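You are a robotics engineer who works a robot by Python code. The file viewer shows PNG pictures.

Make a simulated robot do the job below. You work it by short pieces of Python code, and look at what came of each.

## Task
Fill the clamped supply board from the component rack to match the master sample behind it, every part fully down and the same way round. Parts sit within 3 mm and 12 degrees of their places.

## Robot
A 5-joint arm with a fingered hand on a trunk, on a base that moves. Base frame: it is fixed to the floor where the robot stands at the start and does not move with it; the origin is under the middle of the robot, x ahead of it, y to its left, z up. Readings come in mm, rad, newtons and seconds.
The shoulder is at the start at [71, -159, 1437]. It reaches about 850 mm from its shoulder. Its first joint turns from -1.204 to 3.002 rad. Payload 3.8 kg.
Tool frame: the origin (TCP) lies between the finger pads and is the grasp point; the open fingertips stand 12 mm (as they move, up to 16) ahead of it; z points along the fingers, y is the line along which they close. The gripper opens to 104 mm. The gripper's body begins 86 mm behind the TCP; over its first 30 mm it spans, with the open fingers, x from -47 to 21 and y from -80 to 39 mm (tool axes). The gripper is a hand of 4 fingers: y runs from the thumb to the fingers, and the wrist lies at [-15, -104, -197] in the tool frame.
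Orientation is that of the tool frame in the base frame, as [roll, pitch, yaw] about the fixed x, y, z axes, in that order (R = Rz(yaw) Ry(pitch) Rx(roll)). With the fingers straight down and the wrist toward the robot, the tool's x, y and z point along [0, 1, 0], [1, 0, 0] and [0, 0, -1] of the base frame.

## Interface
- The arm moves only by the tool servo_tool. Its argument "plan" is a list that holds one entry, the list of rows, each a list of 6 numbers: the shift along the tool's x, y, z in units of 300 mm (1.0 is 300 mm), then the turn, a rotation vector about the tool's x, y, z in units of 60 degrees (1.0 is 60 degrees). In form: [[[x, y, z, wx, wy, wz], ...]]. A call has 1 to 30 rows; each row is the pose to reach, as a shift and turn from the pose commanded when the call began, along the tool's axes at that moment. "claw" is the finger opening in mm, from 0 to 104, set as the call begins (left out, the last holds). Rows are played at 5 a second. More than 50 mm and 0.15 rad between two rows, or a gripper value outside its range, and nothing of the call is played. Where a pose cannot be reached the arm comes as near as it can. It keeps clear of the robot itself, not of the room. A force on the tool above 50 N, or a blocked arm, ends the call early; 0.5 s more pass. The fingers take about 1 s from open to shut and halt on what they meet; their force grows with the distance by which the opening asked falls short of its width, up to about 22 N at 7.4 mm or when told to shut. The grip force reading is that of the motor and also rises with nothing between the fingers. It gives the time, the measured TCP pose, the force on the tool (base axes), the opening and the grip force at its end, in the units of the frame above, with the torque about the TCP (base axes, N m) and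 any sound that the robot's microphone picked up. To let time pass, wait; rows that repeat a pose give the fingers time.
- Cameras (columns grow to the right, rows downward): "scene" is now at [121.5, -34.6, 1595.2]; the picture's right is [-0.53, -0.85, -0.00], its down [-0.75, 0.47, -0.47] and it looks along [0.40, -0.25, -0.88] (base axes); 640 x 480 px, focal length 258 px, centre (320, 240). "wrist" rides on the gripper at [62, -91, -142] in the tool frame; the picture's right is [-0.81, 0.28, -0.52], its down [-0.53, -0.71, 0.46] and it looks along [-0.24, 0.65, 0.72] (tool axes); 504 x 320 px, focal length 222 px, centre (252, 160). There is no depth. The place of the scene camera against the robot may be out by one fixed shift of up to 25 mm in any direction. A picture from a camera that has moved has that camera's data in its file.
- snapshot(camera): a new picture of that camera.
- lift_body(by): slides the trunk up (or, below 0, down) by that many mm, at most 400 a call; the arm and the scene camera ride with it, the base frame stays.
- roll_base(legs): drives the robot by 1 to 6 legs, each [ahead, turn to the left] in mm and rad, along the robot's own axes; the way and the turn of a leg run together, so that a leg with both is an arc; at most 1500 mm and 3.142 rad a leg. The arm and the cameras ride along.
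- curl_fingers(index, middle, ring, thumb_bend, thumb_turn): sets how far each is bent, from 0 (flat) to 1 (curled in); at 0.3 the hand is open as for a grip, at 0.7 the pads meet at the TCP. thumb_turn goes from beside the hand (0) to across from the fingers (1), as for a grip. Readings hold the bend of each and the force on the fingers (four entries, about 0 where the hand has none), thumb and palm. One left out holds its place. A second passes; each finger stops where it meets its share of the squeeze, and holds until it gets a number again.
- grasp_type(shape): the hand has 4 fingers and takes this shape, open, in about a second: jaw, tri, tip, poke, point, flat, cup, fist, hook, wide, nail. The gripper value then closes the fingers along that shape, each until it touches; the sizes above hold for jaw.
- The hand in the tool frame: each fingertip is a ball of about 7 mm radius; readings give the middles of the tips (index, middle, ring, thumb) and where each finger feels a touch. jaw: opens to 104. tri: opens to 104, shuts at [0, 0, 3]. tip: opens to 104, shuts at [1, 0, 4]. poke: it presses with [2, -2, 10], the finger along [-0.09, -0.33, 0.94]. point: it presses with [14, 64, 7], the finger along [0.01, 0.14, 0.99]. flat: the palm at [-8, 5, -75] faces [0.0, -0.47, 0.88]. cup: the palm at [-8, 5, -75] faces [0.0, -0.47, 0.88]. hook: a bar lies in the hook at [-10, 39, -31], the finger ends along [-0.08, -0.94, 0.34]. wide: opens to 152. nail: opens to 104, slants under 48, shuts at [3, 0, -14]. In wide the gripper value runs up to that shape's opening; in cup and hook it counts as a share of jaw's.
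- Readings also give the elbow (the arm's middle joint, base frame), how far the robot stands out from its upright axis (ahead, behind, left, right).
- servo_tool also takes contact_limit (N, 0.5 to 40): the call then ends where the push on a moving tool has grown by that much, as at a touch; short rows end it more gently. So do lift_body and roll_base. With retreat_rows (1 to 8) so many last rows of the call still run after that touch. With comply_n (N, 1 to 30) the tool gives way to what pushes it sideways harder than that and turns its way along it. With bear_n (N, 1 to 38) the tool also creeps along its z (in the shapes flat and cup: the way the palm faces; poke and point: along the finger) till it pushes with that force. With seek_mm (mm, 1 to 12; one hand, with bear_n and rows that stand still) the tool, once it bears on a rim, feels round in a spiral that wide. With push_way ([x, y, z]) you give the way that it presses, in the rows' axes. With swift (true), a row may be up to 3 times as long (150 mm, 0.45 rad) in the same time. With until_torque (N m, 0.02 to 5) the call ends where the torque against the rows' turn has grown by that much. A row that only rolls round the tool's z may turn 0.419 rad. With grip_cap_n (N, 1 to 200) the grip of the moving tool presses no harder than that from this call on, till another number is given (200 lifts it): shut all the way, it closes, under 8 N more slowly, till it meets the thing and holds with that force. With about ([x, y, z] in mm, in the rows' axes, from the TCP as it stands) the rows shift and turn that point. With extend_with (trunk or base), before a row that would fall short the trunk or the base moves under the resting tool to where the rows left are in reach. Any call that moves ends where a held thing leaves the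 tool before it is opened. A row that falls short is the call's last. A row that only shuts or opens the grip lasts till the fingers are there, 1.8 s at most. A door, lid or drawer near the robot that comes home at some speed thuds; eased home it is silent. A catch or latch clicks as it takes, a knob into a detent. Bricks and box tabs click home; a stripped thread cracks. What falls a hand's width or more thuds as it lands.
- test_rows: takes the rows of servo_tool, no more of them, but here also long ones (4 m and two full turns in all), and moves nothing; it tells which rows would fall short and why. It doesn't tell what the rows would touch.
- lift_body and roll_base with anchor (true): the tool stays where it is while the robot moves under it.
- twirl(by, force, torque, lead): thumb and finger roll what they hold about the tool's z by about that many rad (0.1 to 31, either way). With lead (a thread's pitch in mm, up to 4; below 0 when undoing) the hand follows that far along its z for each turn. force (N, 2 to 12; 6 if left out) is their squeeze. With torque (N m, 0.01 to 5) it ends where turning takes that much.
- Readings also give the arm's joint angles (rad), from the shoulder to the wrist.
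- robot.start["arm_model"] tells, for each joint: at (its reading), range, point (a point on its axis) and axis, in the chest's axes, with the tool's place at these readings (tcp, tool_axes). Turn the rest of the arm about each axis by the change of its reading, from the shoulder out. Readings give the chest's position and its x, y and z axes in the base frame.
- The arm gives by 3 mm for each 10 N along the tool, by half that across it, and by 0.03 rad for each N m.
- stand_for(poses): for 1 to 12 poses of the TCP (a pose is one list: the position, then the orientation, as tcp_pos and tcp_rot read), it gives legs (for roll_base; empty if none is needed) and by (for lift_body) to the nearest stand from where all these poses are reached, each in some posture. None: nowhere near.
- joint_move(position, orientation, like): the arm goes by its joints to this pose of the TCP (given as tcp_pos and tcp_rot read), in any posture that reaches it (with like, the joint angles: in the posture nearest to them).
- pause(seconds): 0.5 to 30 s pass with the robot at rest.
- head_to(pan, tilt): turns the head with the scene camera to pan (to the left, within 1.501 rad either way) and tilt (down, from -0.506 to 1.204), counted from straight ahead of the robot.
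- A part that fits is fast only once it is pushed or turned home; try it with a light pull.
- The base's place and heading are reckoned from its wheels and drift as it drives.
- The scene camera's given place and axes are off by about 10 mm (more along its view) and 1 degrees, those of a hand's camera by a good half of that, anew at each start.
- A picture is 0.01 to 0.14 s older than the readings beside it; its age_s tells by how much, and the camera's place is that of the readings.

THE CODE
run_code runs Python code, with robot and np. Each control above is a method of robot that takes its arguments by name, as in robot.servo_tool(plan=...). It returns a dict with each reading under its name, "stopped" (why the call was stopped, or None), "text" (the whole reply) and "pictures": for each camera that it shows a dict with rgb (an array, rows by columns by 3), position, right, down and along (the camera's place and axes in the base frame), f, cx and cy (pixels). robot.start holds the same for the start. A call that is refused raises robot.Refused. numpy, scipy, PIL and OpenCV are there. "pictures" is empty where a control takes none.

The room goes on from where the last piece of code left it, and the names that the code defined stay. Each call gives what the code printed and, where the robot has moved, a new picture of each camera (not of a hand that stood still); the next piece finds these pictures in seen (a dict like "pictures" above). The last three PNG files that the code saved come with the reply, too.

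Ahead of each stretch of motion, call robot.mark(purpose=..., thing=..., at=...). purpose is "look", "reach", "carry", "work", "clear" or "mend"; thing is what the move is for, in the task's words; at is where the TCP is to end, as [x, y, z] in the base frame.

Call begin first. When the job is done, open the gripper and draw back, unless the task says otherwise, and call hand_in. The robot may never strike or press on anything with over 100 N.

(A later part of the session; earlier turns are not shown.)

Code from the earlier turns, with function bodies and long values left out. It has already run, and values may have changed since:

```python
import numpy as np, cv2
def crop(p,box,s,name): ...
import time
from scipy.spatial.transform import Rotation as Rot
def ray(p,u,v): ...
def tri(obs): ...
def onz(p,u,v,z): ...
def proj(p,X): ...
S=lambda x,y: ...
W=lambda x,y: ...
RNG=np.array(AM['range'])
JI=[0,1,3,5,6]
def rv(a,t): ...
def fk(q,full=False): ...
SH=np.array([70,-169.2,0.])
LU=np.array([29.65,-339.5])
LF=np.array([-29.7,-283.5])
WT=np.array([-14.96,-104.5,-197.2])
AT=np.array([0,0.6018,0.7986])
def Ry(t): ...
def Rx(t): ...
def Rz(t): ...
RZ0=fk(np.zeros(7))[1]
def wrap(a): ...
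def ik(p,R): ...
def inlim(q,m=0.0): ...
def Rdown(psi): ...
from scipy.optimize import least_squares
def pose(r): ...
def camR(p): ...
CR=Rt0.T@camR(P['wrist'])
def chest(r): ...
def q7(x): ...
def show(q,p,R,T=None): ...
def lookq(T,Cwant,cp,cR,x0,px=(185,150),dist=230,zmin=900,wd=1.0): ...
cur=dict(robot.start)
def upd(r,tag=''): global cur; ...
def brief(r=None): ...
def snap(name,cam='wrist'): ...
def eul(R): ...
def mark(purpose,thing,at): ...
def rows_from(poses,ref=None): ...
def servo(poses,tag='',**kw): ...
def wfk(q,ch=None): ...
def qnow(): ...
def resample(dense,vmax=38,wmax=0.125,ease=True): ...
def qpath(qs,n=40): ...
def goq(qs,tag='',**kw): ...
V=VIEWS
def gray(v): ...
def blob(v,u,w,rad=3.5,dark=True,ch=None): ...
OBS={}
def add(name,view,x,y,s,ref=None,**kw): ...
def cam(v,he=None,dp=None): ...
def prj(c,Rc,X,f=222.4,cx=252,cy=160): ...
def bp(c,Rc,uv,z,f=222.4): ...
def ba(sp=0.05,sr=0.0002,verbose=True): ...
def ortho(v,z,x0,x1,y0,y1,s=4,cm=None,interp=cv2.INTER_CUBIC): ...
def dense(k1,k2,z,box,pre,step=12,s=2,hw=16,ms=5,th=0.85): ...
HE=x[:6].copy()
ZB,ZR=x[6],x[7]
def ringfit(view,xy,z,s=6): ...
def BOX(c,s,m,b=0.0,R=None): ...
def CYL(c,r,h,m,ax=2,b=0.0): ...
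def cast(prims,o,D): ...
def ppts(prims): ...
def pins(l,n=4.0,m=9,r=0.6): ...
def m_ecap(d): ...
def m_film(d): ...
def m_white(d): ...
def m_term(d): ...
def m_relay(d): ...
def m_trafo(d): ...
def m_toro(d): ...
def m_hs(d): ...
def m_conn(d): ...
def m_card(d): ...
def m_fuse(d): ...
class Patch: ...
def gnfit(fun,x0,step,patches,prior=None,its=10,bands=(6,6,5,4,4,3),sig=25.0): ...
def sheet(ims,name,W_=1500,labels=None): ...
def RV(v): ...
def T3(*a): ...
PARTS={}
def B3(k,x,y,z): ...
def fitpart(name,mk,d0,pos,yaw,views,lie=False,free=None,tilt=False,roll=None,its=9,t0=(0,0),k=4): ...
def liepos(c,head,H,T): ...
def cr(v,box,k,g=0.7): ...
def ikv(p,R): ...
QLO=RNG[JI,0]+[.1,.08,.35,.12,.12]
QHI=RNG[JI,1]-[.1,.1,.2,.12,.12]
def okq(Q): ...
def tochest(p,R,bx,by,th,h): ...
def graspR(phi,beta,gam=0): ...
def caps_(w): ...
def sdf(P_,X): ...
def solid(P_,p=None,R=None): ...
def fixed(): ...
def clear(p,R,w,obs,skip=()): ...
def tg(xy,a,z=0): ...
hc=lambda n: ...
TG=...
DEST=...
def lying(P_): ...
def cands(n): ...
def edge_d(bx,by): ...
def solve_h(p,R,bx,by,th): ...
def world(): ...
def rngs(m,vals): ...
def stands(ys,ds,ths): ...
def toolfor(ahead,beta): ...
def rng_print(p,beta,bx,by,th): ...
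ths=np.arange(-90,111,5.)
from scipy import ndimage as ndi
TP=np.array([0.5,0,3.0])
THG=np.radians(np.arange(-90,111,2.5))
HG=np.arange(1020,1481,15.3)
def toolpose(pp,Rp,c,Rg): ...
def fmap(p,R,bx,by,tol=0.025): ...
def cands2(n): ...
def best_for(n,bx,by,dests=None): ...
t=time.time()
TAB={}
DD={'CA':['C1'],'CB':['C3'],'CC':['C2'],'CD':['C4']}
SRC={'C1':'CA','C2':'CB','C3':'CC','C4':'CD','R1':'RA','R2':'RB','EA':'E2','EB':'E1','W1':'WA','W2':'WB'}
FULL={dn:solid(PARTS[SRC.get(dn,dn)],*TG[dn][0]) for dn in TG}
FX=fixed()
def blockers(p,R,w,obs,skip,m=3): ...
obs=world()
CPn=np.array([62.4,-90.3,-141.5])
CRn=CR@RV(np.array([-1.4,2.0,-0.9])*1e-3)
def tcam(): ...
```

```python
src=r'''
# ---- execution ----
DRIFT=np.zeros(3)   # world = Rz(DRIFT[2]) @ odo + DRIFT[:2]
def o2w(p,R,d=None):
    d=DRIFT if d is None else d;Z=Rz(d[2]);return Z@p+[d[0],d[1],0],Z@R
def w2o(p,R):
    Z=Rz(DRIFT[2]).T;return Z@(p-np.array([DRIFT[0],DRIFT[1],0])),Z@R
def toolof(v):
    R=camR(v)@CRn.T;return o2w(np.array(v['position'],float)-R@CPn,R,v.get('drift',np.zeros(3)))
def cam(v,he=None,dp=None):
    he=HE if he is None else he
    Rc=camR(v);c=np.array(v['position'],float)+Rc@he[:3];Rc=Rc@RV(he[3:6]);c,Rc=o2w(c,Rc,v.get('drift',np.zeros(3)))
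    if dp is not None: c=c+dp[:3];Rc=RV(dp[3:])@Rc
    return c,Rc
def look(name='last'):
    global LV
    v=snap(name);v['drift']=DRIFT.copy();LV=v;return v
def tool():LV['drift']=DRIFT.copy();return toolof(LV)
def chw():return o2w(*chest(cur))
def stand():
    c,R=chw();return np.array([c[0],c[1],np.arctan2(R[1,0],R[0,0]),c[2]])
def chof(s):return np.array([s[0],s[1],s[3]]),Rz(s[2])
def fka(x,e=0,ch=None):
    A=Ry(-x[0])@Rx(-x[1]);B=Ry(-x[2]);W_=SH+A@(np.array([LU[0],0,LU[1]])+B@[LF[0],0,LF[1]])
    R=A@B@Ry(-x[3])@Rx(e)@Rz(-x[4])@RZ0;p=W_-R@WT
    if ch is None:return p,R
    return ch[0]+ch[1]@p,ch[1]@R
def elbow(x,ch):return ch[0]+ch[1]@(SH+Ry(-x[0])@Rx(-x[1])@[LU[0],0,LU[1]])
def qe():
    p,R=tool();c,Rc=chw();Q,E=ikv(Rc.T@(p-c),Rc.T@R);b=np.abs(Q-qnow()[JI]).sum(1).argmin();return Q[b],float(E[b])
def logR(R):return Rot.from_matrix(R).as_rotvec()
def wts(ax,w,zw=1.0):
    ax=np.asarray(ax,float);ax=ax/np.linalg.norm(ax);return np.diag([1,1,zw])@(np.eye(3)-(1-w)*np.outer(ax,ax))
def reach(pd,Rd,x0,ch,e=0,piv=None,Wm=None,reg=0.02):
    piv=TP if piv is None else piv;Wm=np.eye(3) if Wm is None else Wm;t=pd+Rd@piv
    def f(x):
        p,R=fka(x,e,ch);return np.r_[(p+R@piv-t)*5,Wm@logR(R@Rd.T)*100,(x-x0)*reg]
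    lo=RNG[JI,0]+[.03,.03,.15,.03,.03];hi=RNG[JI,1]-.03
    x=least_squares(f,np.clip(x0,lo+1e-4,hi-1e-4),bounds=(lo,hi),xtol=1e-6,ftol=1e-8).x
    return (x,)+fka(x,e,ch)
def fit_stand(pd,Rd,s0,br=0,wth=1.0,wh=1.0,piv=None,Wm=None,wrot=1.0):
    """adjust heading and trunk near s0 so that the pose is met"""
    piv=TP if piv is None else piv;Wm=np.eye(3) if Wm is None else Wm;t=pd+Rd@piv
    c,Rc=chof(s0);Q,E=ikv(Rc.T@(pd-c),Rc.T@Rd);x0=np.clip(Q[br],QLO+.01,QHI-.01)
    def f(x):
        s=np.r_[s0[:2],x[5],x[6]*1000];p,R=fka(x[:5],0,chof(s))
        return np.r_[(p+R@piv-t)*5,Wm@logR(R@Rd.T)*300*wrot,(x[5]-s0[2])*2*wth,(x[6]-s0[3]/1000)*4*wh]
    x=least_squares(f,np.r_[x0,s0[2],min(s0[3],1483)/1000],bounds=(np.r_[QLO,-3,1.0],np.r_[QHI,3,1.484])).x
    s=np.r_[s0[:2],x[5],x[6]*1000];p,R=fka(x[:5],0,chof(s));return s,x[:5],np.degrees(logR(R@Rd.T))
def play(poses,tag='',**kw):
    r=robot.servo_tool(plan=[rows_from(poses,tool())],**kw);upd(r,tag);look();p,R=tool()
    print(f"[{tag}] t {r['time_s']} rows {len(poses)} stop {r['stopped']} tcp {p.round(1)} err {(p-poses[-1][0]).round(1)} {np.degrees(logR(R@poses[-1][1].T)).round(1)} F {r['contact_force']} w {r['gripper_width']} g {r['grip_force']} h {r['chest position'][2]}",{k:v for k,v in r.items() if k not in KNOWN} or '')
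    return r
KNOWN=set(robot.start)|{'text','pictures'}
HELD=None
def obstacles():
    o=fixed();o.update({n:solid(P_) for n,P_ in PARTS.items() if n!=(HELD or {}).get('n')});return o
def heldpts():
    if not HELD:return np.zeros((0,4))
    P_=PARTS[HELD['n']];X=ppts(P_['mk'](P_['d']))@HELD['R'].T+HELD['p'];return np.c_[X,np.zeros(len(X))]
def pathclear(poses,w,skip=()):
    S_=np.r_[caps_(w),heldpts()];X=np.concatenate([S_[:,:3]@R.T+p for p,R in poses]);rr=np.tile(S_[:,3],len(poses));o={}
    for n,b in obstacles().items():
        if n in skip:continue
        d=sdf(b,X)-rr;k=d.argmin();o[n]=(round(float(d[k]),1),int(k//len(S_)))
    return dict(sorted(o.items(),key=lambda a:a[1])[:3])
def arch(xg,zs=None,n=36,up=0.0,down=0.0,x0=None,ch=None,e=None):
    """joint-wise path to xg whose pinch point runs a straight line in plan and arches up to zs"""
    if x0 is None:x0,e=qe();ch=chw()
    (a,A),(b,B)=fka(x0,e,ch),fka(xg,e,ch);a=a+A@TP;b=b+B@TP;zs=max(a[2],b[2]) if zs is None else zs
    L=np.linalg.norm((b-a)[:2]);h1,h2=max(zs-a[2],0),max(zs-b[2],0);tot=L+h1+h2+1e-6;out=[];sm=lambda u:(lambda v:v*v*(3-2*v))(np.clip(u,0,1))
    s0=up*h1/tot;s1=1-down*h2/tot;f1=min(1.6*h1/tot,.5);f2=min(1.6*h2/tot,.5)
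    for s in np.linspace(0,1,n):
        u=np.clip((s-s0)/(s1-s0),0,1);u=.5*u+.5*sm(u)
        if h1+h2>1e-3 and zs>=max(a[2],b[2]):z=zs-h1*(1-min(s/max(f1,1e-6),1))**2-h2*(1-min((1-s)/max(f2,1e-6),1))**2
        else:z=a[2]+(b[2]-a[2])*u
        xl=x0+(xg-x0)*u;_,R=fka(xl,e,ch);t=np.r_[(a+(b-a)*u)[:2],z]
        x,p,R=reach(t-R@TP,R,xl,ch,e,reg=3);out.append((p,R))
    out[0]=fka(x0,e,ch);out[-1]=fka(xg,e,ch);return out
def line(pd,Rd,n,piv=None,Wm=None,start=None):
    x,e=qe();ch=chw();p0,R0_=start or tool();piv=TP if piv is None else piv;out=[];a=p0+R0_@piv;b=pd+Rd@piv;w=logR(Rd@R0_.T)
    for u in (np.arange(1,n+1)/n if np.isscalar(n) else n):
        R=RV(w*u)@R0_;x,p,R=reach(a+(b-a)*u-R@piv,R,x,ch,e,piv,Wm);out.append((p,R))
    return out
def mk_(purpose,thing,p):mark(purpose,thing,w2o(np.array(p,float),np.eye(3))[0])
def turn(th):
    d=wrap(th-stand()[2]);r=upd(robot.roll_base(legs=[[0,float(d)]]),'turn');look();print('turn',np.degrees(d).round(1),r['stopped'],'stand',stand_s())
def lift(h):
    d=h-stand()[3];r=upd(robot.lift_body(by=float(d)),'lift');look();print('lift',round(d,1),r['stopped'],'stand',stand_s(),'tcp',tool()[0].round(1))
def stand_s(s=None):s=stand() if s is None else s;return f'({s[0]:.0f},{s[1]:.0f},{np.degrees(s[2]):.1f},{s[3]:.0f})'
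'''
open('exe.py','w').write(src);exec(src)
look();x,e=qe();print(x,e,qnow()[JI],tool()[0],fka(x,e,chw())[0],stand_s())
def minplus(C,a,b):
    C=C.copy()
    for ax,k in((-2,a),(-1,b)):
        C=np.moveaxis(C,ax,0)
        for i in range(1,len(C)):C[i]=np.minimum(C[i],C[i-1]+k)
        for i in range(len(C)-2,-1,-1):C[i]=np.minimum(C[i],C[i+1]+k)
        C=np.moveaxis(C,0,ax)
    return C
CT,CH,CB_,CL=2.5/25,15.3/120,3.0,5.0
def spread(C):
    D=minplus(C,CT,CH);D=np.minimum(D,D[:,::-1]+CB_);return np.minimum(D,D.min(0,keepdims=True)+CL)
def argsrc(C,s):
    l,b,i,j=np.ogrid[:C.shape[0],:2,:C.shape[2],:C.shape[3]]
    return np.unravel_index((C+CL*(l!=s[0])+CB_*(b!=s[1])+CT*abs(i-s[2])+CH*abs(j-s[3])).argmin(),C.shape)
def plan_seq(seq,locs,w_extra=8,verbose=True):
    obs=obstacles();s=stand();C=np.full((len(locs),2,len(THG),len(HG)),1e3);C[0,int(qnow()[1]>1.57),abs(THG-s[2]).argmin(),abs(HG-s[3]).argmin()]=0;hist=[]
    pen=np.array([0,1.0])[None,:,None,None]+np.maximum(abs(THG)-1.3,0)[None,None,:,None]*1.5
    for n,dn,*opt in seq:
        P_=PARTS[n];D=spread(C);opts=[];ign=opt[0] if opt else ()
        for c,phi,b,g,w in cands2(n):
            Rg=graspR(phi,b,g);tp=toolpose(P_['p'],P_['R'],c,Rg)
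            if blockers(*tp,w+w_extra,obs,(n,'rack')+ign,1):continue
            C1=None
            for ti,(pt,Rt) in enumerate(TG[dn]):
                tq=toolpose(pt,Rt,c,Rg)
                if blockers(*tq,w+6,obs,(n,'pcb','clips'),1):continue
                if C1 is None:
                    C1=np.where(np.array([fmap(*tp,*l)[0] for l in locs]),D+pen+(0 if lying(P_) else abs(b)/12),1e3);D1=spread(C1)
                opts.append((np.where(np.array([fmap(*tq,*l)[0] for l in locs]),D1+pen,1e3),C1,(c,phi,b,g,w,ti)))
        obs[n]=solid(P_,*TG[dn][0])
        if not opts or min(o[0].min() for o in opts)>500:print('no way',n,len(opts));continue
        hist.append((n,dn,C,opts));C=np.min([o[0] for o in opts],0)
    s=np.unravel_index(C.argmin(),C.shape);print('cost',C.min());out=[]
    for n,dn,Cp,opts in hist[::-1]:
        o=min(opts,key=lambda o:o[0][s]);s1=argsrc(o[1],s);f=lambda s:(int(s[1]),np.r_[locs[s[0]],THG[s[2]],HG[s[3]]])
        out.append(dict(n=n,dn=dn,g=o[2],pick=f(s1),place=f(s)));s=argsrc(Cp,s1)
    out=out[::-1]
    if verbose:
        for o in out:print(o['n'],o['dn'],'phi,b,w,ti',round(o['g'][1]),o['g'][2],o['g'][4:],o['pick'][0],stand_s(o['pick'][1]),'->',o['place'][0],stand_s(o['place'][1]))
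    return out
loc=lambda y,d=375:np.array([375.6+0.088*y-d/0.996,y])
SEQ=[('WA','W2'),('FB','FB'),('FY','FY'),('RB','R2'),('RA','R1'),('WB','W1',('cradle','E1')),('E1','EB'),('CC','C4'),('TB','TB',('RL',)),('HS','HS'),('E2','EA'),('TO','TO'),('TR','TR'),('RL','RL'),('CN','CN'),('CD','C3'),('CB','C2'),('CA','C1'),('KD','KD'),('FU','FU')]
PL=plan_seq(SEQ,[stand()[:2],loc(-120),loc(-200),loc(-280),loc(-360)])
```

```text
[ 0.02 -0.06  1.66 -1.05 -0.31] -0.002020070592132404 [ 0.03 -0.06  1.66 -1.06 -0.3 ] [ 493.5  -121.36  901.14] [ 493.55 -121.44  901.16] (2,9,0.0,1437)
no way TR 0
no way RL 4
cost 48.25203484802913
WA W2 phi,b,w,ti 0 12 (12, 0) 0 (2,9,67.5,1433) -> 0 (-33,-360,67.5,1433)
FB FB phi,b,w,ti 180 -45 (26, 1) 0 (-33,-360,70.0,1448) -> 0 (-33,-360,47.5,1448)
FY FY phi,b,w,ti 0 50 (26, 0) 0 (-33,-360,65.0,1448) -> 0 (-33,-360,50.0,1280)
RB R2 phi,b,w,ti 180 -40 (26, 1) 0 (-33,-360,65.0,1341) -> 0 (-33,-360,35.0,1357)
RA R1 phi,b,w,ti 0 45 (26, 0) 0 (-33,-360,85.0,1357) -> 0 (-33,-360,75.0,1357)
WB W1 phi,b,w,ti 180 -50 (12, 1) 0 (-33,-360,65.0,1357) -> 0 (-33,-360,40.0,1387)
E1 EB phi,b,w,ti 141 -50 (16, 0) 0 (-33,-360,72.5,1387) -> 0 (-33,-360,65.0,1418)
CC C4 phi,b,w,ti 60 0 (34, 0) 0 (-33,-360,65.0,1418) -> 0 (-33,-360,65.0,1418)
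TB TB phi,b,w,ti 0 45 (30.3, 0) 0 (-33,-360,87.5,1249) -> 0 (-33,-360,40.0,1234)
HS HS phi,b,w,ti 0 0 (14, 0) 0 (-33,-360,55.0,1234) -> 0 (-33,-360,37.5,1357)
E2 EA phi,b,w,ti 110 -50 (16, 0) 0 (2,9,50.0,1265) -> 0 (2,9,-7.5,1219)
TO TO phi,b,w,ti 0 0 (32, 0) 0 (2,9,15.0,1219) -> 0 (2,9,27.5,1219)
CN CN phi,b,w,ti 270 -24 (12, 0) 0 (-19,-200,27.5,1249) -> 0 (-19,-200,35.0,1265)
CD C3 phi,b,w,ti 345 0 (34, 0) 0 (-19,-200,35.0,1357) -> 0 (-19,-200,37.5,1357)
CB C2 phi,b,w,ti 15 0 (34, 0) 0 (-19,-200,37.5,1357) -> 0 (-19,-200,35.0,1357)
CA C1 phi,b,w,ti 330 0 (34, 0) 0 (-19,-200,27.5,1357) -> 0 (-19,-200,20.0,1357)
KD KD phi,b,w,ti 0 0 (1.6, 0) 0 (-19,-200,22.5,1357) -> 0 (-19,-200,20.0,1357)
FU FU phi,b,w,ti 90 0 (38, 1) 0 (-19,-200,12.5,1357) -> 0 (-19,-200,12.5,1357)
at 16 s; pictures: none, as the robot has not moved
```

```python
for n in('WA','FB','FY','RB','RA','WB','E1'):
    print(n)
    for r in best_for(n,*stand()[:2])[:(9 if n=='WA' else 3)]:print('   ',float(r[0]),r[1:])
PL=plan_seq(SEQ[:10],[stand()[:2],loc(-120),loc(-200),loc(-280)])
```

```text
WA
    0.4 ('W2', 0, 270, 0, (0, 32, 1249), (0, 22, 1280))
    1.1 ('W1', 0, 270, -12, (0, 15, 1387), (0, 7, 1402))
    1.2 ('W1', 0, 270, 0, (0, 38, 1295), (0, 10, 1372))
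    1.2 ('W1', 1, 180, 0, (0, 50, 1433), (0, 35, 1280))
    1.4 ('W1', 0, 0, 0, (0, 65, 1387), (0, 35, 1280))
    1.6 ('W2', 0, 270, 12, (0, 48, 1280), (0, 30, 1341))
    1.7 ('W1', 0, 0, 12, (0, 55, 1357), (0, 32, 1326))
    1.8 ('W1', 1, 180, 12, (0, 48, 1448), (0, 32, 1326))
    1.8 ('W2', 0, 180, 0, (0, 50, 1433), (0, 5, 1387))
FB
    0.0 ('FB', 0, 0, 40, (0, -10, 1173), (0, -10, 1173))
    0.0 ('FB', 0, 0, 45, (0, 0, 1173), (0, 0, 1173))
    0.0 ('FB', 0, 0, 50, (0, 10, 1173), (0, 10, 1173))
FY
    1.2 ('FY', 0, 0, 40, (0, 50, 1433), (0, 25, 1341))
    1.6 ('FY', 0, 0, 45, (0, 48, 1448), (0, 18, 1295))
    1.9 ('FY', 0, 0, 50, (0, 42, 1448), (0, 10, 1249))
RB
    0.6 ('R1', 1, 180, -45, (0, 38, 1265), (0, 28, 1188))
    0.6 ('R1', 1, 180, -40, (0, 35, 1249), (0, 22, 1204))
    1.0 ('R1', 1, 180, -50, (0, 40, 1280), (0, 25, 1158))
RA
    0.8 ('R1', 0, 0, 40, (0, 40, 1234), (0, 20, 1265))
    0.9 ('R2', 0, 0, 40, (0, 40, 1234), (0, 20, 1280))
    1.1 ('R1', 0, 0, 45, (0, 45, 1280), (0, 18, 1234))
WB
    0.0 ('W1', 0, 0, 40, (0, -22, 1204), (0, -22, 1204))
    0.8 ('W2', 0, 180, -40, (0, 28, 1311), (0, 7, 1280))
    0.9 ('W1', 0, 0, 45, (0, -28, 1295), (0, -12, 1204))
E1
    0.0 ('EB', 0, -39, 45, (0, 2, 1265), (0, 2, 1265))
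    0.0 ('EB', 0, -39, 50, (0, 2, 1295), (0, 2, 1295))
    0.1 ('EB', 0, -39, 40, (0, 2, 1280), (0, 5, 1280))
cost 29.090840357836726
WA W2 phi,b,w,ti 0 12 (12, 0) 0 (2,9,60.0,1387) -> 0 (-26,-280,60.0,1387)
FB FB phi,b,w,ti 180 -50 (26, 1) 0 (-26,-280,60.0,1387) -> 0 (-26,-280,45.0,1402)
FY FY phi,b,w,ti 0 40 (26, 0) 0 (-26,-280,67.5,1464) -> 0 (-26,-280,35.0,1280)
RB R2 phi,b,w,ti 180 -40 (26, 1) 0 (-26,-280,65.0,1341) -> 0 (-26,-280,47.5,1418)
RA R1 phi,b,w,ti 0 45 (26, 0) 0 (-26,-280,77.5,1357) -> 0 (-26,-280,72.5,1357)
WB W1 phi,b,w,ti 180 -50 (12, 1) 0 (-26,-280,57.5,1357) -> 0 (-26,-280,42.5,1357)
E1 EB phi,b,w,ti 141 -50 (16, 0) 0 (-26,-280,62.5,1357) -> 0 (-26,-280,57.5,1387)
CC C4 phi,b,w,ti 75 0 (34, 0) 0 (-26,-280,57.5,1372) -> 0 (-26,-280,57.5,1326)
TB TB phi,b,w,ti 0 45 (30.3, 0) 0 (-26,-280,80.0,1249) -> 0 (-26,-280,20.0,1188)
HS HS phi,b,w,ti 0 -12 (14, 0) 0 (-26,-280,32.5,1188) -> 0 (-26,-280,30.0,1326)
at 16 s; pictures: none, as the robot has not moved
```

```python
def drawhand(v,w,k=4,box=(190,70,420,300),g=0.45):
    im=cr(v,box,k,g).copy();c,Rc=tcam();S_=caps_(w)[:-6];uv=(prj(c,Rc,S_[:,:3])-box[:2])*k;d=((S_[:,:3]-c)@Rc)[:,2]
    for i,(u,r) in enumerate(zip(uv,S_[:,3]*222.4/d*k)):
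        if i<46:cv2.circle(im,(int(u[0]),int(u[1])),int(r),(0,255,255) if i<12 else (255,255,0) if i<24 else (255,0,255),1)
    return im
sc=robot.snapshot(camera='scene')['pictures']['scene']
sheet([drawhand(V['r3'],103.8,3.2),cr(V['r3'],(245,100,345,200),7,.4)],'a.png')
```

```text
at 16 s; pictures: a.png
```

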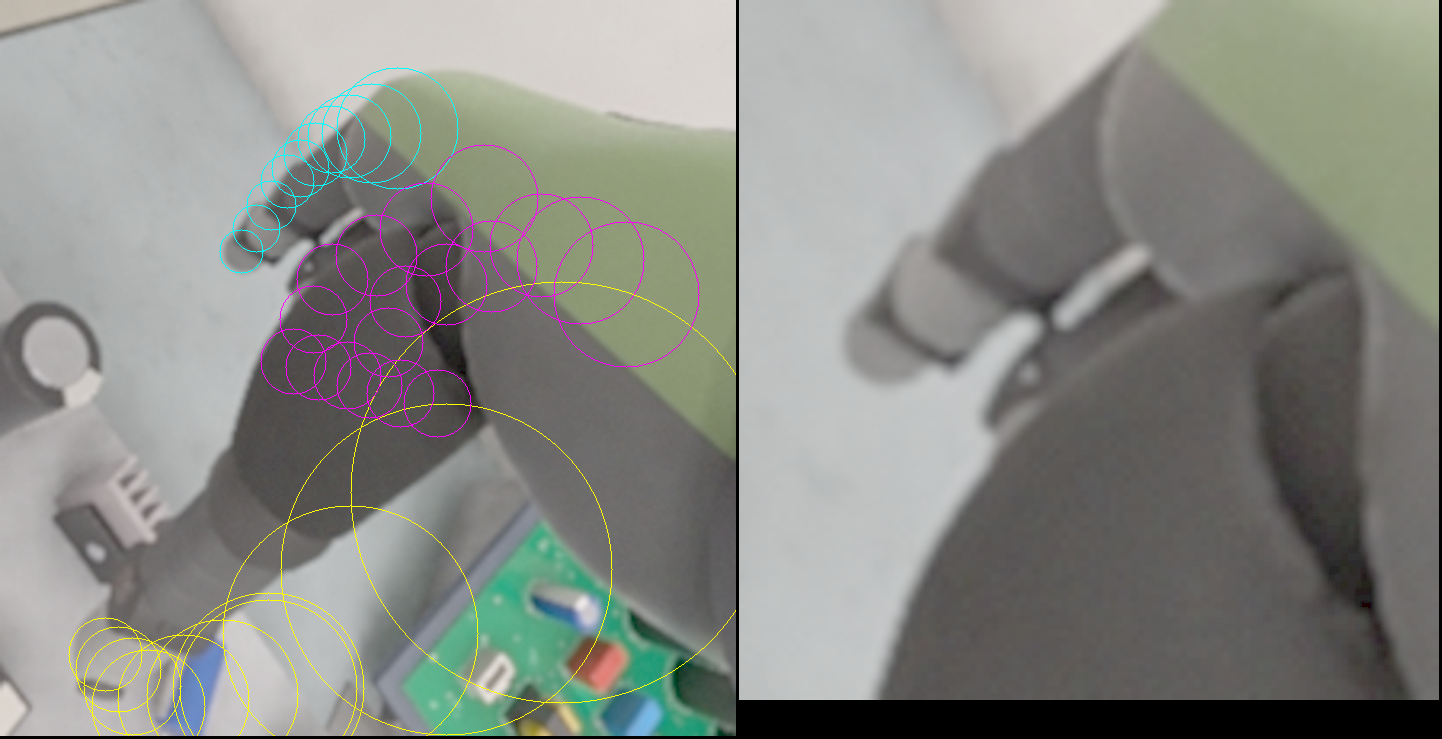

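```python
c,Rc=tcam()
def bpx(uv,x):
    d=Rc@np.r_[(np.array(uv)-[252,160])/222.4,1];t=(x-c[0])/d[0];return (c+d*t).round(0),round(t/222.4,2)
for uv,x in [((222,275.5),0),((243,253),0),((275,225),0),((300,190),0),((325,170),0),((286,156),-10),((280,135),2),((293,127),4)]:print(uv,bpx(uv,x))
P_=PARTS['FB']
for b in (40,45,50):
  Rg=graspR(0,b);cg=np.array([0,2.2,12.])
  tp=toolpose(P_['p'],P_['R'],cg,Rg);tq=toolpose(*TG['FB'][0],cg,Rg);s0=stand();s0[3]=1173
  for nm,t_ in(('pick',tp),('place',tq)):
    s,x,er=fit_stand(*t_,s0,wth=300,wh=.2);print(b,nm,stand_s(s),x,er,'elbow',elbow(x,chof(s)).round(0),'wrist',(t_[0]+t_[1]@WT).round(0),clear(*t_,36,obstacles(),('FB',)))
```

```text
(222, 275.5) (array([  0., -59.,   4.]), np.float64(0.65))
(243, 253) (array([  0., -48., -16.]), np.float64(0.61))
(275, 225) (array([  0., -36., -45.]), np.float64(0.55))
(300, 190) (array([  0., -19., -62.]), np.float64(0.55))
(325, 170) (array([  0., -14., -79.]), np.float64(0.5))
(286, 156) (array([-10.,  42., -20.]), np.float64(0.87))
(280, 135) (array([  2.,  58., -22.]), np.float64(0.9))
(293, 127) (array([  4.,  48., -44.]), np.float64(0.79))
40 pick (2,9,-0.0,1150) [-0.2   0.67  2.22 -1.1   1.89] [0. 0. 0.] elbow [  48. -371.  883.] wrist [ 310. -279.  948.] (-0.2, 'rack', 12)
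40 place (2,9,-0.0,1237) [-0.    0.75  1.62 -1.03  0.08] [-0. -0. -0.] elbow [ 101. -390.  988.] wrist [ 386. -402.  975.] (4.7, 'pcb', 0)
45 pick (2,9,0.0,1174) [-0.17  0.6   2.17 -1.14  1.77] [-0. -0. -0.] elbow [  54. -351.  893.] wrist [ 320. -275.  962.] (-0.1, 'rack', 12)
45 place (2,9,0.0,1172) [ 0.01  0.82  1.78 -1.2   0.07] [0. 0. 0.] elbow [ 104. -409.  942.] wrist [ 387. -388.  964.] (4.6, 'pcb', 0)
50 pick (2,9,-0.0,1188) [-0.13  0.55  2.15 -1.22  1.66] [-0. -0. -0.] elbow [  65. -337.  897.] wrist [ 331. -269.  975.] (-0.1, 'rack', 12)
50 place (2,9,0.0,1112) [ 0.05  0.89  1.89 -1.35  0.02] [0. 0. 0.] elbow [ 112. -423.  899.] wrist [ 388. -375.  952.] (4.6, 'pcb', 0)
at 16 s; pictures: none, as the robot has not moved
```

```python
src=r'''
def caps_(w):
    y=w/2+7;L=[]
    def seg(a,b,r0,r1,n):
        for u in np.linspace(0,1,n):L.append(np.r_[np.array(a)*(1-u)+np.array(b)*u,r0*(1-u)+r1*u])
    k=(59-y)/52
    seg((1,y,3),(3,y+12*k,-20),7,8,4);seg((3,y+12*k,-20),(6,49-17*k,-44),8,9,4);seg((6,49-17*k,-44),(11,29,-77),9,12,4)
    seg((0,-y,3),(0,-y+11-20*k,-18),7.5,9,4);seg((0,-y+11-20*k,-18),(0,-37+14*k,-45),9,11,4);seg((0,-37+14*k,-45),(0,-22,-85),12,20,4)
    for x,dz in((-9,0),(-26,-5)):
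        seg((x,-4,-46+dz),(x,10,-26+dz),7,8,3);seg((x,10,-26+dz),(x,33,-22+dz),8,8,3);seg((x,33,-22+dz),(x-3,29,-77),8,11,4)
    seg((-35,25,-82),(-33,-35,-115),13,14,5);seg((8,25,-82),(5,-35,-115),14,20,5);seg((-15,-50,-130),(-15,-104,-197),33,38,4)
    L.append([62,-91,-142,24]);L.append([40,-91,-155,24])
    return np.array(L)
def goto(pd,Rd,s=None,zs=None,br=0,claw=None,piv=None,Wm=None,up=0.,down=0.,pre=(),dry=False,tag='goto',minc=6,skip=(),**kw):
    """arm (and trunk) to a pose; the trunk rises before, or sinks after, the arm's move"""
    s0=stand();h=s0[3] if s is None else s[3];dh=h-s0[3]
    if abs(dh)<3:dh=0
    x0,e=qe();c,Rc=chw();ch=(c+[0,0,dh],Rc);Q,E=ikv(Rc.T@(pd-ch[0]),Rc.T@Rd)
    xg,pg,Rg_=reach(pd,Rd,Q[br],ch,e,piv,Wm);w=max(claw or 0,cur['gripper_width'] if claw is None else 0)
    chm=ch if dh>0 else (c,Rc)
    if len(pre) and dh<=0: x0=reach(*pre[-1],x0,chm,e)[0]
    else: pre=()
    d=list(pre)+arch(xg,zs,up=up,down=down,x0=x0,ch=chm,e=e)
    if len(pre):d=[tool()]+d
    chk=d+([(d[-1][0]+[0,0,dh*u],d[-1][1]) for u in np.linspace(0,1,8)] if dh<0 else [])
    cl=pathclear(chk[3:],w,skip);ps=resample(d)
    print('plan q',xg.round(2),'rot err',np.degrees(logR(Rg_@Rd.T)).round(1),'rows',len(ps),'dh',round(dh),'clear',cl)
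    if dry:return
    assert list(cl.values())[0][0]>minc,'too near'
    if dh>0:lift(h)
    if claw is not None:kw['claw']=claw
    r=play(ps[:30],tag,**kw)
    if len(ps)>30:r=play(ps[30:],tag)
    if dh<0:lift(h)
    return r
def refit(n,views,free=(0,1,5),mask=None,k=6,its=7,prims=None,sig=None):
    """refine a resting part's pose (world); free: indices of x y z rx ry rz"""
    P_=PARTS[n];pr=prims or P_['mk'](P_['d']);free=list(free);X=ppts(pr);c0=P_['p']+P_['R']@X.mean(0)
    def fun(x):
        d=np.zeros(6);d[free]=x;Q=RV(d[3:]);return pr,c0+Q@(P_['p']-c0)+d[:3],Q@P_['R']
    Ps=[Patch(v,X@P_['R'].T+P_['p'],mask=handmask(v) if mask is None else mask,pad=9) for v in views];Ps=[a for a in Ps if a.ok]
    sg=np.array([5,5,1,.05,.05,.2] if sig is None else sig)[free]
    x,sd,rms=gnfit(fun,np.zeros(len(free)),np.array([.2,.2,.2,.015,.015,.015])[free],Ps,lambda x:x/sg,its=its)
    _,p,R=fun(x);u=np.array([1,1,1,57.3,57.3,57.3])[free];print(n,'refit',(x*u).round(2),'sd',(sd*u).round(2),'rms',round(rms,1))
    return p,R,[a.pic(pr,p,R,k=k,both=True) for a in Ps]
def handmask(v,grow=1.0):
    m=np.zeros((320,504),np.uint8);c,Rc=tcam();t=np.array(v['rd']['fingertips']);w=t[0,1]-t[3,1]-14;S_=caps_(w)[:24].copy()
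    S_[:12,:3]+=(t[0]-S_[0,:3])*np.linspace(1,0,12)[:,None];S_[12:24,:3]+=(t[3]-S_[12,:3])*np.linspace(1,0,12)[:,None]
    for a,b in list(zip(S_[:11],S_[1:12]))+list(zip(S_[12:23],S_[13:24])):
        for u in(0,.33,.66,1):
            s=a+(b-a)*u;uv=prj(c,Rc,s[:3]);r=s[3]*222.4/((s[:3]-c)@Rc)[2]+grow;cv2.circle(m,(int((uv[0]-.5)*8),int((uv[1]-.5)*8)),int(r*8),1,-1,8,3)
    cv2.fillPoly(m,[np.array([(272,150),(295,100),(305,86),(360,90),(465,118),(504,105),(504,320),(418,320),(410,275),(365,250),(335,210),(275,190)])],1)
    return m
'''
open('exe2.py','w').write(src);exec(src)
P_=PARTS['FB'];GR=dict(c=np.array([0,2.4,12.]),Rg=graspR(0,50),w=26)
tp=toolpose(P_['p'],P_['R'],GR['c'],GR['Rg']);s0=stand();s0[3]=1173
s,x,er=fit_stand(tp[0]+[0,0,8],tp[1],s0,wth=300,wh=.2);print(stand_s(s),clear(*tp,36,obstacles(),('FB','rack')))
mk_('reach','blue film capacitor',tp[0])
goto(tp[0]+[0,0,35],tp[1],s,claw=42,Wm=wts(tp[1][:,1],.3))
print(cur['fingertips']);V['FBh']=LV
p,R,ims=refit('FB',[LV]);sheet(ims+[drawhand(LV,42,3)],'a.png')
```

```text
(2,9,-0.0,1196) (15.4, 'E1', 15)
plan q [-0.12  0.58  2.21 -1.27  1.7 ] rot err [-0.2 -2.1 -0.8] rows 17 dh -241 clear {'FB': (26.9, 40), 'E1': (30.5, 40), 'rack': (34.6, 40)}
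[goto] t 19.9 rows 17 stop None tcp [ 501.7 -302.1 1110. ] err [ 0.5 -0.1  0.3] [-0.   0.2 -0.3] F [0.1, -0.9, -0.2] w 41.8 g 0.0 h 1437.2 {"joints allow a turn about the tool's z of": [0.175, -0.175]}
lift -240.9 None stand (0,11,-0.0,1198) tcp [ 501.6 -301.2  869.4]
[[-0.1, 27.7, 4.0], [-9.2, -4.0, -46.4], [-25.1, -6.8, -55.2], [-0.5, -29.0, 3.1]]
FB refit [-0.32  0.74  0.49] sd [0.55 0.52 2.95] rms 2.8
at 23 s; pictures: scene, wrist, a.png
```

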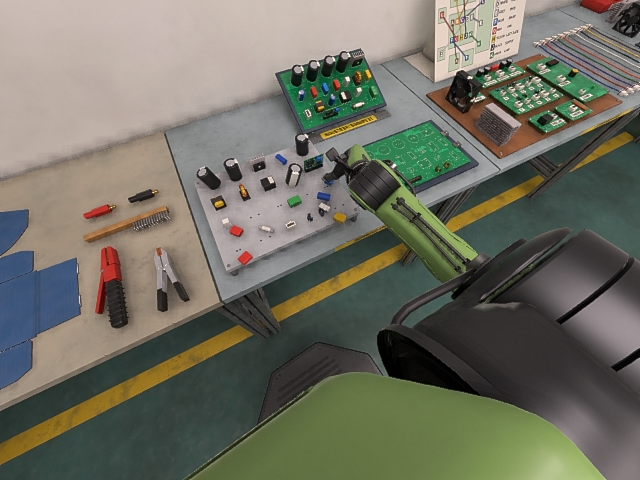

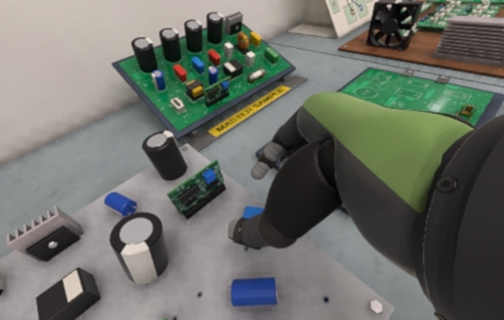

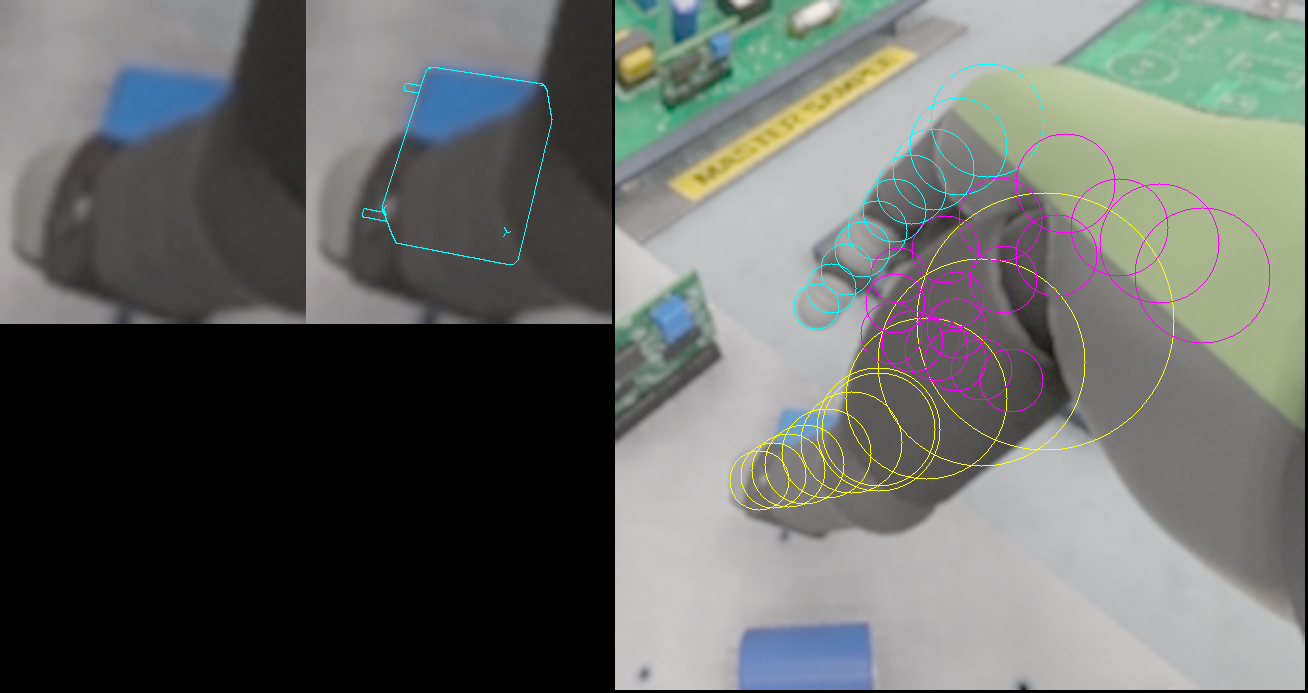

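```python
RHOLE={}
def upd_rholes():
    for n,o in OBS.items():
        if n[0]=='h':
            X=[bp(*cam(V[k]),uv,ZR) for k,uv in o.items() if k!='w0'];RHOLE[n]=np.mean(X,0)
upd_rholes()
def findholes(v,name=None,rad=3):
    out={};m=handmask(v,6)
    for n,X in RHOLE.items():
        uv=prj(*cam(v),X)
        if not(6<uv[0]<498 and 6<uv[1]<314) or m[int(uv[1]),int(uv[0])]:continue
        try:u=np.array(blob(v,*uv,rad=rad))
        except Exception:continue
        g=gray(v);cen=g[int(u[1]),int(u[0])];bg=np.median(g[int(u[1])-5:int(u[1])+6,int(u[0])-5:int(u[0])+6])
        if np.isfinite(u).all() and np.linalg.norm(u-uv)<3 and bg-cen>25 and bg>100:out[n]=u;print(n,(u-uv).round(2),(bp(*cam(v),u,ZR)-X).round(2)[:2])
    if name:
        for n,u in out.items():OBS[n][name]=tuple(u)
    return out
findholes(V['FBh'],'FBh')
print(dense('b1','FBh',ZB,(380,570,-700,-500),'d',step=12,th=0.7))
x,vs=ba()
c,Rc=tcam()
for uv,x_ in [((238,231),0),((252,235),0),((280,226),0),((300,195),0),((272,153),2),((289,138),4)]:print(uv,bpx(uv,x_))
sheet([cr(LV,(215,120,345,260),7,.45)],'a.png')
```

```text
h2b [0.29 0.38] [-0.39  0.02]
h4b [0.11 0.87] [-0.33  0.44]
30
he [ 1.28  2.08 -2.64] [-6.55  4.69 -6.46] z [799.12 823.78] rms 2.8304556564240655 sd [0.19 0.21 0.41 0.   0.   0.   0.31 0.49]
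[(('h4a', 'w0'), [0.0, 0.7]), (('h4b', 'w0'), [0.1, 0.7]), (('h5a', 'r4'), [0.9, -0.0]), (('h5b', 'r4'), [0.8, -0.0]), (('d_b2_189_477', 'r1'), [0.0, -0.7]), (('d_b1_125_317', 'w0'), [39.7, 24.9]), (('d_b1_221_317', 'w0'), [43.2, 25.7]), (('d_b1_29_317', 'b1'), [-0.6, 0.0]), (('d_b1_29_317', 'm1'), [35.8, -41.6])]
(238, 231) (array([  0., -29.,   3.]), np.float64(0.73))
(252, 235) (array([  0., -37., -21.]), np.float64(0.63))
(280, 226) (array([  0., -38., -50.]), np.float64(0.53))
(300, 195) (array([  0., -23., -62.]), np.float64(0.53))
(272, 153) (array([  2.,  38., -17.]), np.float64(0.86))
(289, 138) (array([  4.,  36., -42.]), np.float64(0.76))
at 23 s; pictures: a.png
```

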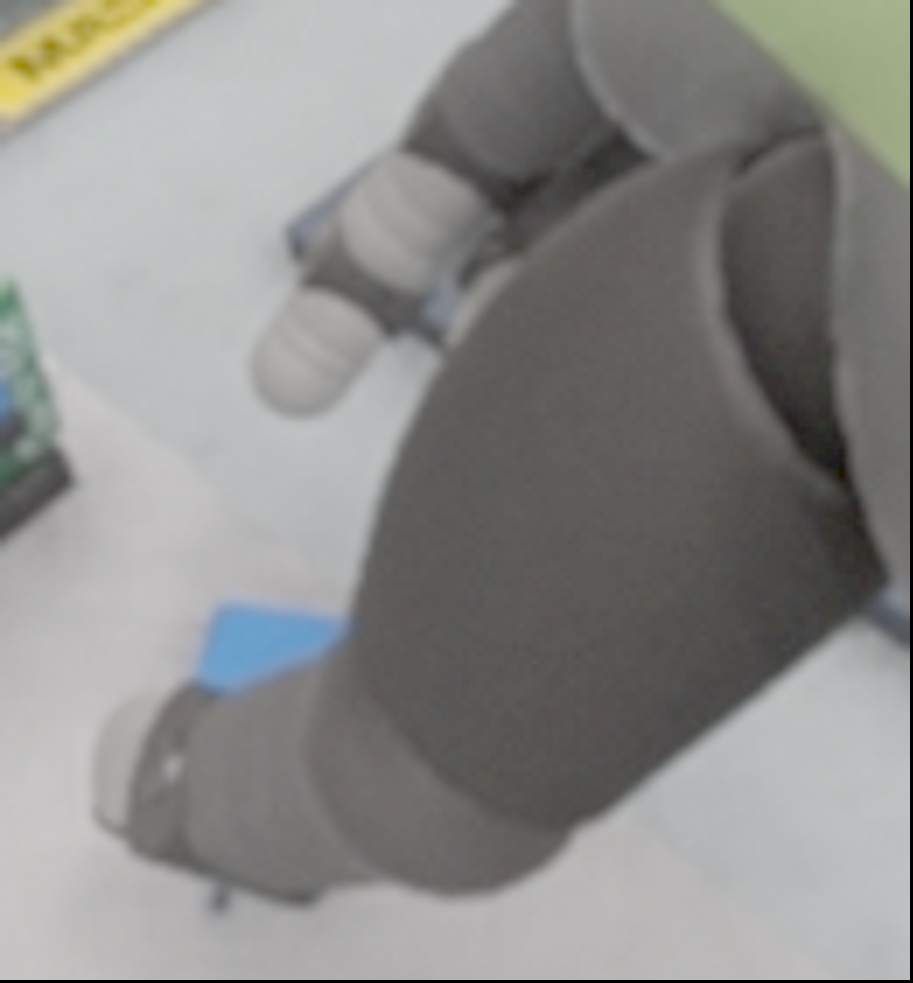

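```python
for n in list(OBS):
    if n[0]=='d' and 'FBh' in OBS[n] and len(OBS[n])>2:OBS.pop(n)
x,vs=ba(verbose=False);HE=x[:6].copy();dz=x[7]-ZR;ZB,ZR=x[6],x[7];upd_rholes()
for P_ in PARTS.values():P_['p'][2]+=dz
src2=open('exe2.py').read().replace("seg((0,-y,3),(0,-y+11-20*k,-18),7.5,9,4);seg((0,-y+11-20*k,-18),(0,-37+14*k,-45),9,11,4);seg((0,-37+14*k,-45),(0,-22,-85),12,20,4)","j=(0,-48+12*k+6*k*k*k,-18-3*k);seg((0,-y,3),j,7.3,9.5,4);seg(j,(0,-37,-48),9.5,12,4);seg((0,-37,-48),(0,-18,-80),12,18,4)").replace("(3,y+12*k,-20)","(2,y+16*k-2,-18)")
open('exe2.py','w').write(src2);exec(src2)
TP=np.array([0,-0.3,3.5])
def ease(n):
    v=np.ones(n);v[0]=.6;v[-1]=.35
    if n>3:v[-2]=.7
    return np.cumsum(v)/v.sum()
P_=PARTS['FB'];p,R,ims=refit('FB',[V['r1'],V['r2'],V['r4'],V['FBh']]);P_.update(p=p,R=R)
tp=toolpose(p,R,GR['c'],GR['Rg'])
ps=line(*tp,ease(5),Wm=wts(tp[1][:,1],.15));print(np.degrees(logR(ps[-1][1]@tp[1].T)),pathclear(ps,42))
r=play(ps,'down',contact_limit=4);print(cur['finger forces'],cur['fingertips']);V['FBd']=LV
p,R,ims=refit('FB',[LV]);sheet(ims,'a.png');pt,Rt=tool();print('pinch pt in part',P_['R'].T@(pt+Rt@TP-P_['p']))
```

```text
he [ 1.27  2.12 -2.62] [-6.47  4.74 -6.42] z [799.05 823.75] rms 0.1256683907821379 sd [0.19 0.21 0.38 0.   0.   0.   0.29 0.47]
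FB refit [-0.23  0.42 -0.07] sd [0.06 0.07 0.27] rms 4.9
[-0.19  0.91  0.18] {'rack': (1.1, 4), 'E1': (6.4, 4), 'FB': (7.4, 4)}
[down] t 25.3 rows 5 stop stopped in row 5: the force on the tool changed by as much as was asked; the commanded pose now lies on the row's line, as far along as the tool got tcp [ 502.4 -300.8  840.3] err [1.2 1.1 5.9] [ 0.1 -0.5  0.2] F [0.9, -0.9, 2.1] w 42.6 g 0.0 h 1197.5 {'touch': [None, None, None, [-4.5, -30.8, 10.9]], "joints allow a turn about the tool's z of": [0.175, -0.524], 'stopped in row 5': "the force on the tool changed by as much as was asked; the commanded pose now lies on the row's line, as far along as the tool got"}
[0.1, 0.1, 0.0, 0.0, 1.9, 0.0] [[-0.1, 27.7, 4.0], [-9.2, -4.0, -46.4], [-25.1, -6.8, -55.2], [0.7, -27.7, 3.2]]
FB refit [ 2.13 -0.62  1.65] sd [0.12 0.14 0.61] rms 5.8
pinch pt in part [-0.48  8.27 10.41]
at 25 s; pictures: scene, wrist, a.png
```

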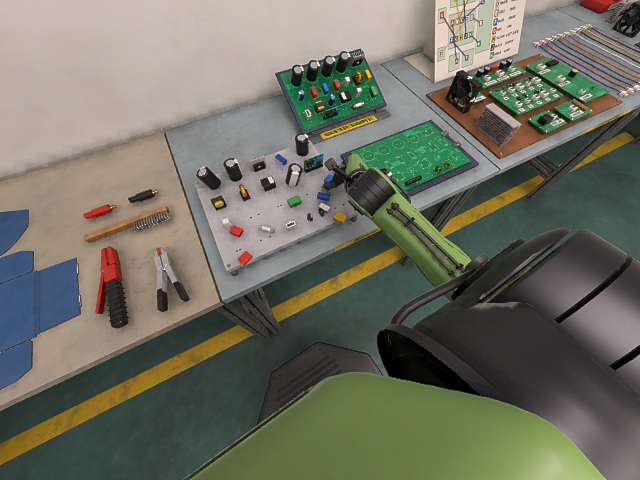

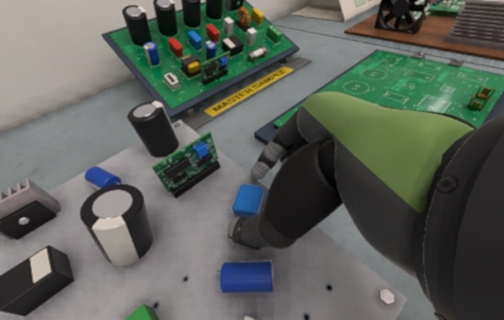

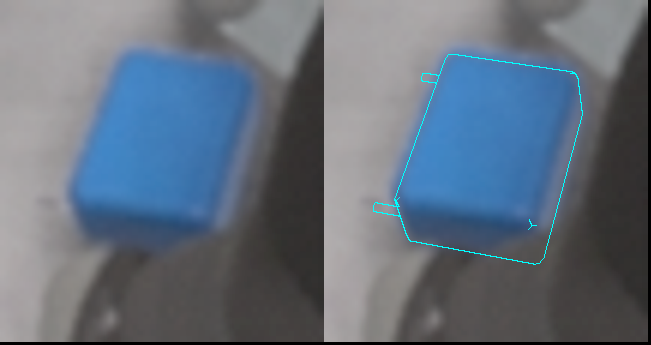

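```python
print(cur['tcp_pos'],cur['tcp_rot'],tool()[0],cur['chest position'],cur['bend']);pt,Rt=tool()
print('touch world',pt+Rt@np.array([-4.5,-30.8,10.9]),'thumb',pt+Rt@np.array(cur['fingertips'][3]),'index',pt+Rt@np.array(cur['fingertips'][0]))
findholes(LV,rad=3.5)
v2=look('FBd2');print(v2['position'],V['FBd']['position'],np.abs(v2['rgb'].astype(int)-V['FBd']['rgb']).mean())
ims=[]
for n in('E1','CC','KD','FB'):
    P_=PARTS[n];pr=P_['mk'](P_['d']);ims.append(Patch(v2,ppts(pr)@P_['R'].T+P_['p']).pic(pr,P_['p'],P_['R'],k=4))
im=cr(v2,(205,150,300,265),7,.5).copy()
for t in cur['fingertips'][0],cur['fingertips'][3]:
    uv=(prj(*tcam(),t)-[205,150])*7;cv2.circle(im,(int(uv[0]),int(uv[1])),int(7*222.4/((t-tcam()[0])@tcam()[1])[2]*7),(255,255,0),1)
uv=(prj(*tcam(),[-4.5,-30.8,10.9])-[205,150])*7;cv2.circle(im,(int(uv[0]),int(uv[1])),4,(255,0,0),-1)
sheet([im]+ims,'a.png')
```

```text
[501.5, -300.7, 837.8] [-3.138, -0.693, 0.461] [ 502.45 -300.76  840.28] [0.3, 11.2, 1197.5] [0.54, 0.93, 0.95, 0.54, 1.0]
touch world [ 491.79 -271.66  829.02] thumb [ 492.35 -274.84  838.26] index [ 517.07 -324.42  837.14]
h2a [-1.15 -1.78] [1.51 0.  ]
h2b [-1.39 -2.15] [ 1.92 -0.16]
h4b [ 0.09 -2.36] [ 0.64 -1.24]
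[ 424.1 -239.   989. ] [ 424.1 -239.   989. ] 7.277688905423281
at 25 s; pictures: a.png
```

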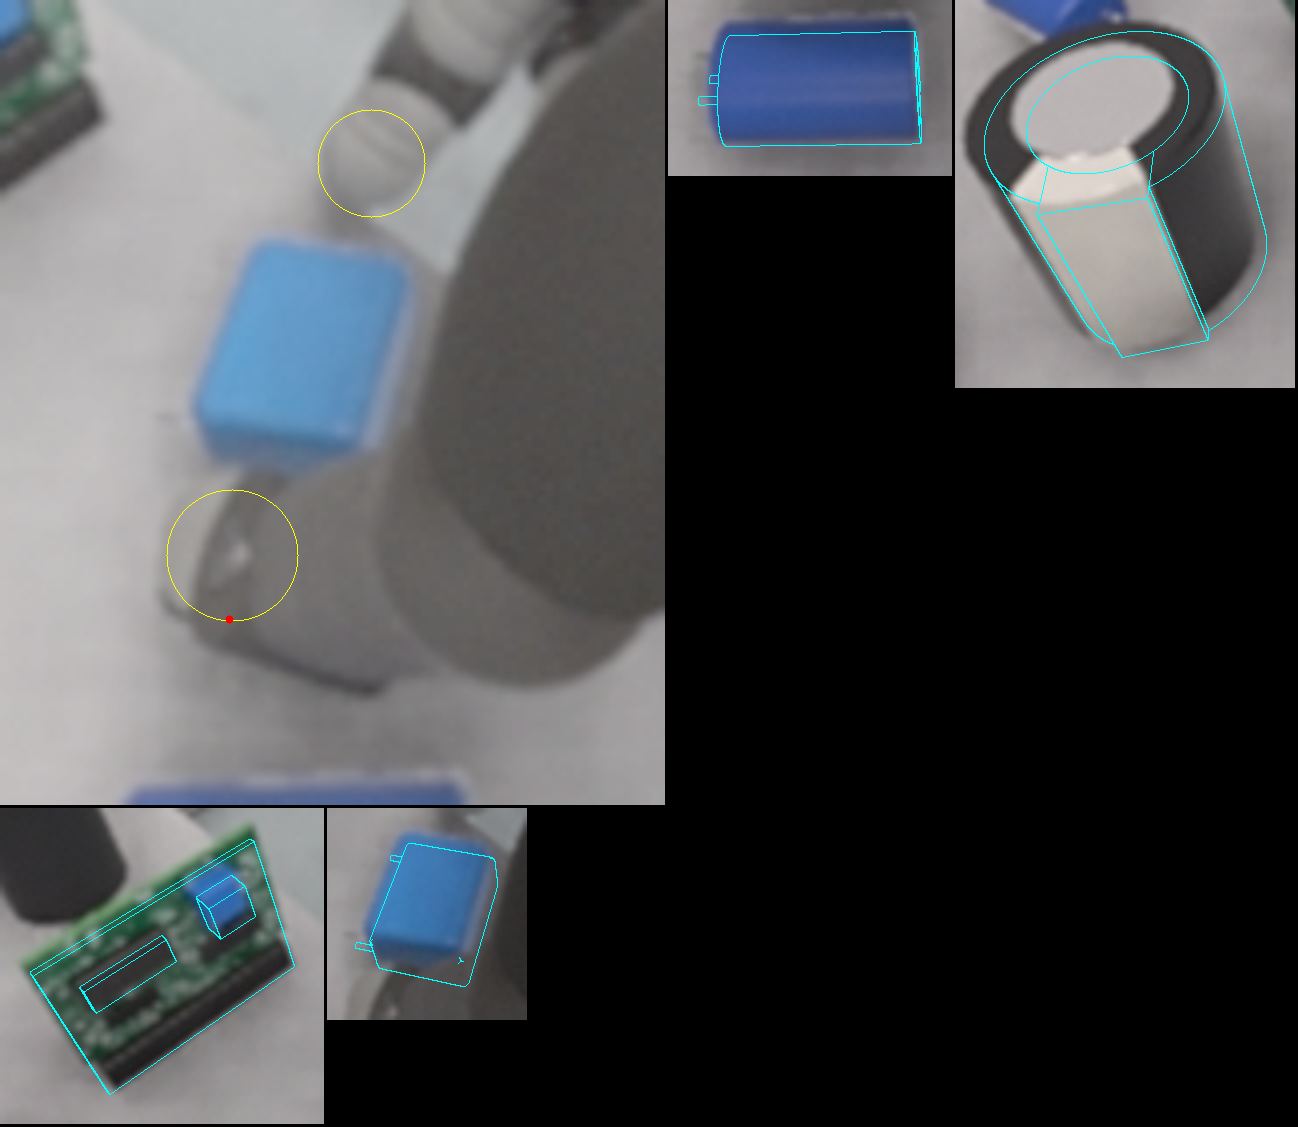

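```python
A,B=gray(V['FBd']),gray(V['FBd2'])
for box in((20,180,170,310),(110,20,290,110),(350,40,500,110)):
    x0,y0,x1,y1=box;print(cv2.phaseCorrelate(A[y0:y1,x0:x1],B[y0:y1,x0:x1],cv2.createHanningWindow((x1-x0,y1-y0),cv2.CV_32F)),A[y0:y1,x0:x1].mean(),B[y0:y1,x0:x1].mean())
def camfit(v,names,free=(0,1,2,3,4,5),sig=(3,3,3,.004,.004,.004),holes=None):
    """camera correction dp (world shift, rotation about the camera) from resting parts"""
    c0,Rc0=cam(v);free=list(free);items=[]
    for n in names:
        P_=PARTS[n];pr=P_['mk'](P_['d']);a=Patch(v,ppts(pr)@P_['R'].T+P_['p'],mask=handmask(v,3),pad=9)
        if a.ok:items.append((a,pr,P_))
    class M:
        def __init__(s,a,pr,P_):s.a,s.pr,s.P=a,pr,P_
        def m(s,d):Q=RV(d[3:]).T;return s.pr,c0+Q@(s.P['p']-c0-d[:3]),Q@s.P['R']
        def prep(s,d,_,__,band):s.a.prep(*s.m(d),band);s.sel=s.a.sel
        def res(s,d,_,__):return s.a.res(*s.m(d))
    def fun(x):d=np.zeros(6);d[free]=x;return d,0,0
    def prior(x):
        d=fun(x)[0];r=[x/np.array(sig)[free]]
        for X,uv in holes or []:r.append((prj(c0+d[:3],RV(d[3:])@Rc0,X)-uv)/0.1)
        return np.concatenate(r)
    x,sd,rms=gnfit(fun,np.zeros(len(free)),np.array([.2,.2,.2,.001,.001,.001])[free],[M(*i) for i in items],prior,its=7);return fun(x)[0],sd,rms
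for k in('FBd','FBd2','FBh'):
    h=findholes(V[k],rad=3.5);d,sd,rms=camfit(V[k],['E1','CC','KD','CD','E2'],holes=[(RHOLE[n],u) for n,u in h.items()]);print(k,d[:3],d[3:]*1000,sd,rms)
    rd=V[k]['rd'];pt,Rt=toolof(V[k]);print(' tcp reading - cam-derived',pose(rd)[0]-pt,logR(pose(rd)[1]@Rt.T)*1000,' fk-camderived',wfk(np.array(rd['joint angles']),chest(rd))[0]-pt)
```

```text
((0.00835587849117303, 0.49910909944706816), 0.8611966232488185) 122.97123 114.50759
((-0.018486663652780067, 0.016846139809544525), 0.9028114831006085) 31.341755 29.07175
((0.0009582334569984141, -0.012102781394574436), 0.894946797688802) 113.55476 105.67571
h2a [-1.15 -1.78] [1.51 0.  ]
h2b [-1.39 -2.15] [ 1.92 -0.16]
h4b [ 0.09 -2.36] [ 0.64 -1.24]
FBd [-0.7   0.27 -2.77] [ 1.37 -0.76 -4.42] [0.05 0.05 0.06 0.   0.   0.  ] 7.187879854127191
 tcp reading - cam-derived [-0.95  0.06 -2.48] [ 2.53  1.27 -1.05]  fk-camderived [-1.09  0.64 -2.32]
h2b [-1.38 -2.14] [ 1.92 -0.16]
FBd2 [-0.77  0.26 -1.06] [ 0.39  5.1  -2.9 ] [0.05 0.05 0.07 0.   0.   0.  ] 6.936537001687851
 tcp reading - cam-derived [-0.95  0.06 -2.48] [ 2.53  1.27 -1.05]  fk-camderived [-1.09  0.64 -2.32]
h2b [-0.24 -0.11] [0.22 0.08]
h4b [-0.28  0.22] [0.08 0.25]
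FBh [-0.61 -0.04 -0.82] [-2.07 -3.02 -1.75] [0.05 0.07 0.06 0.   0.   0.  ] 6.567362760917581
 tcp reading - cam-derived [-2.15 -0.87 -0.81] [-0.05 -0.09  0.15]  fk-camderived [-0.87  0.75  0.02]
at 25 s; pictures: none, as the robot has not moved
```

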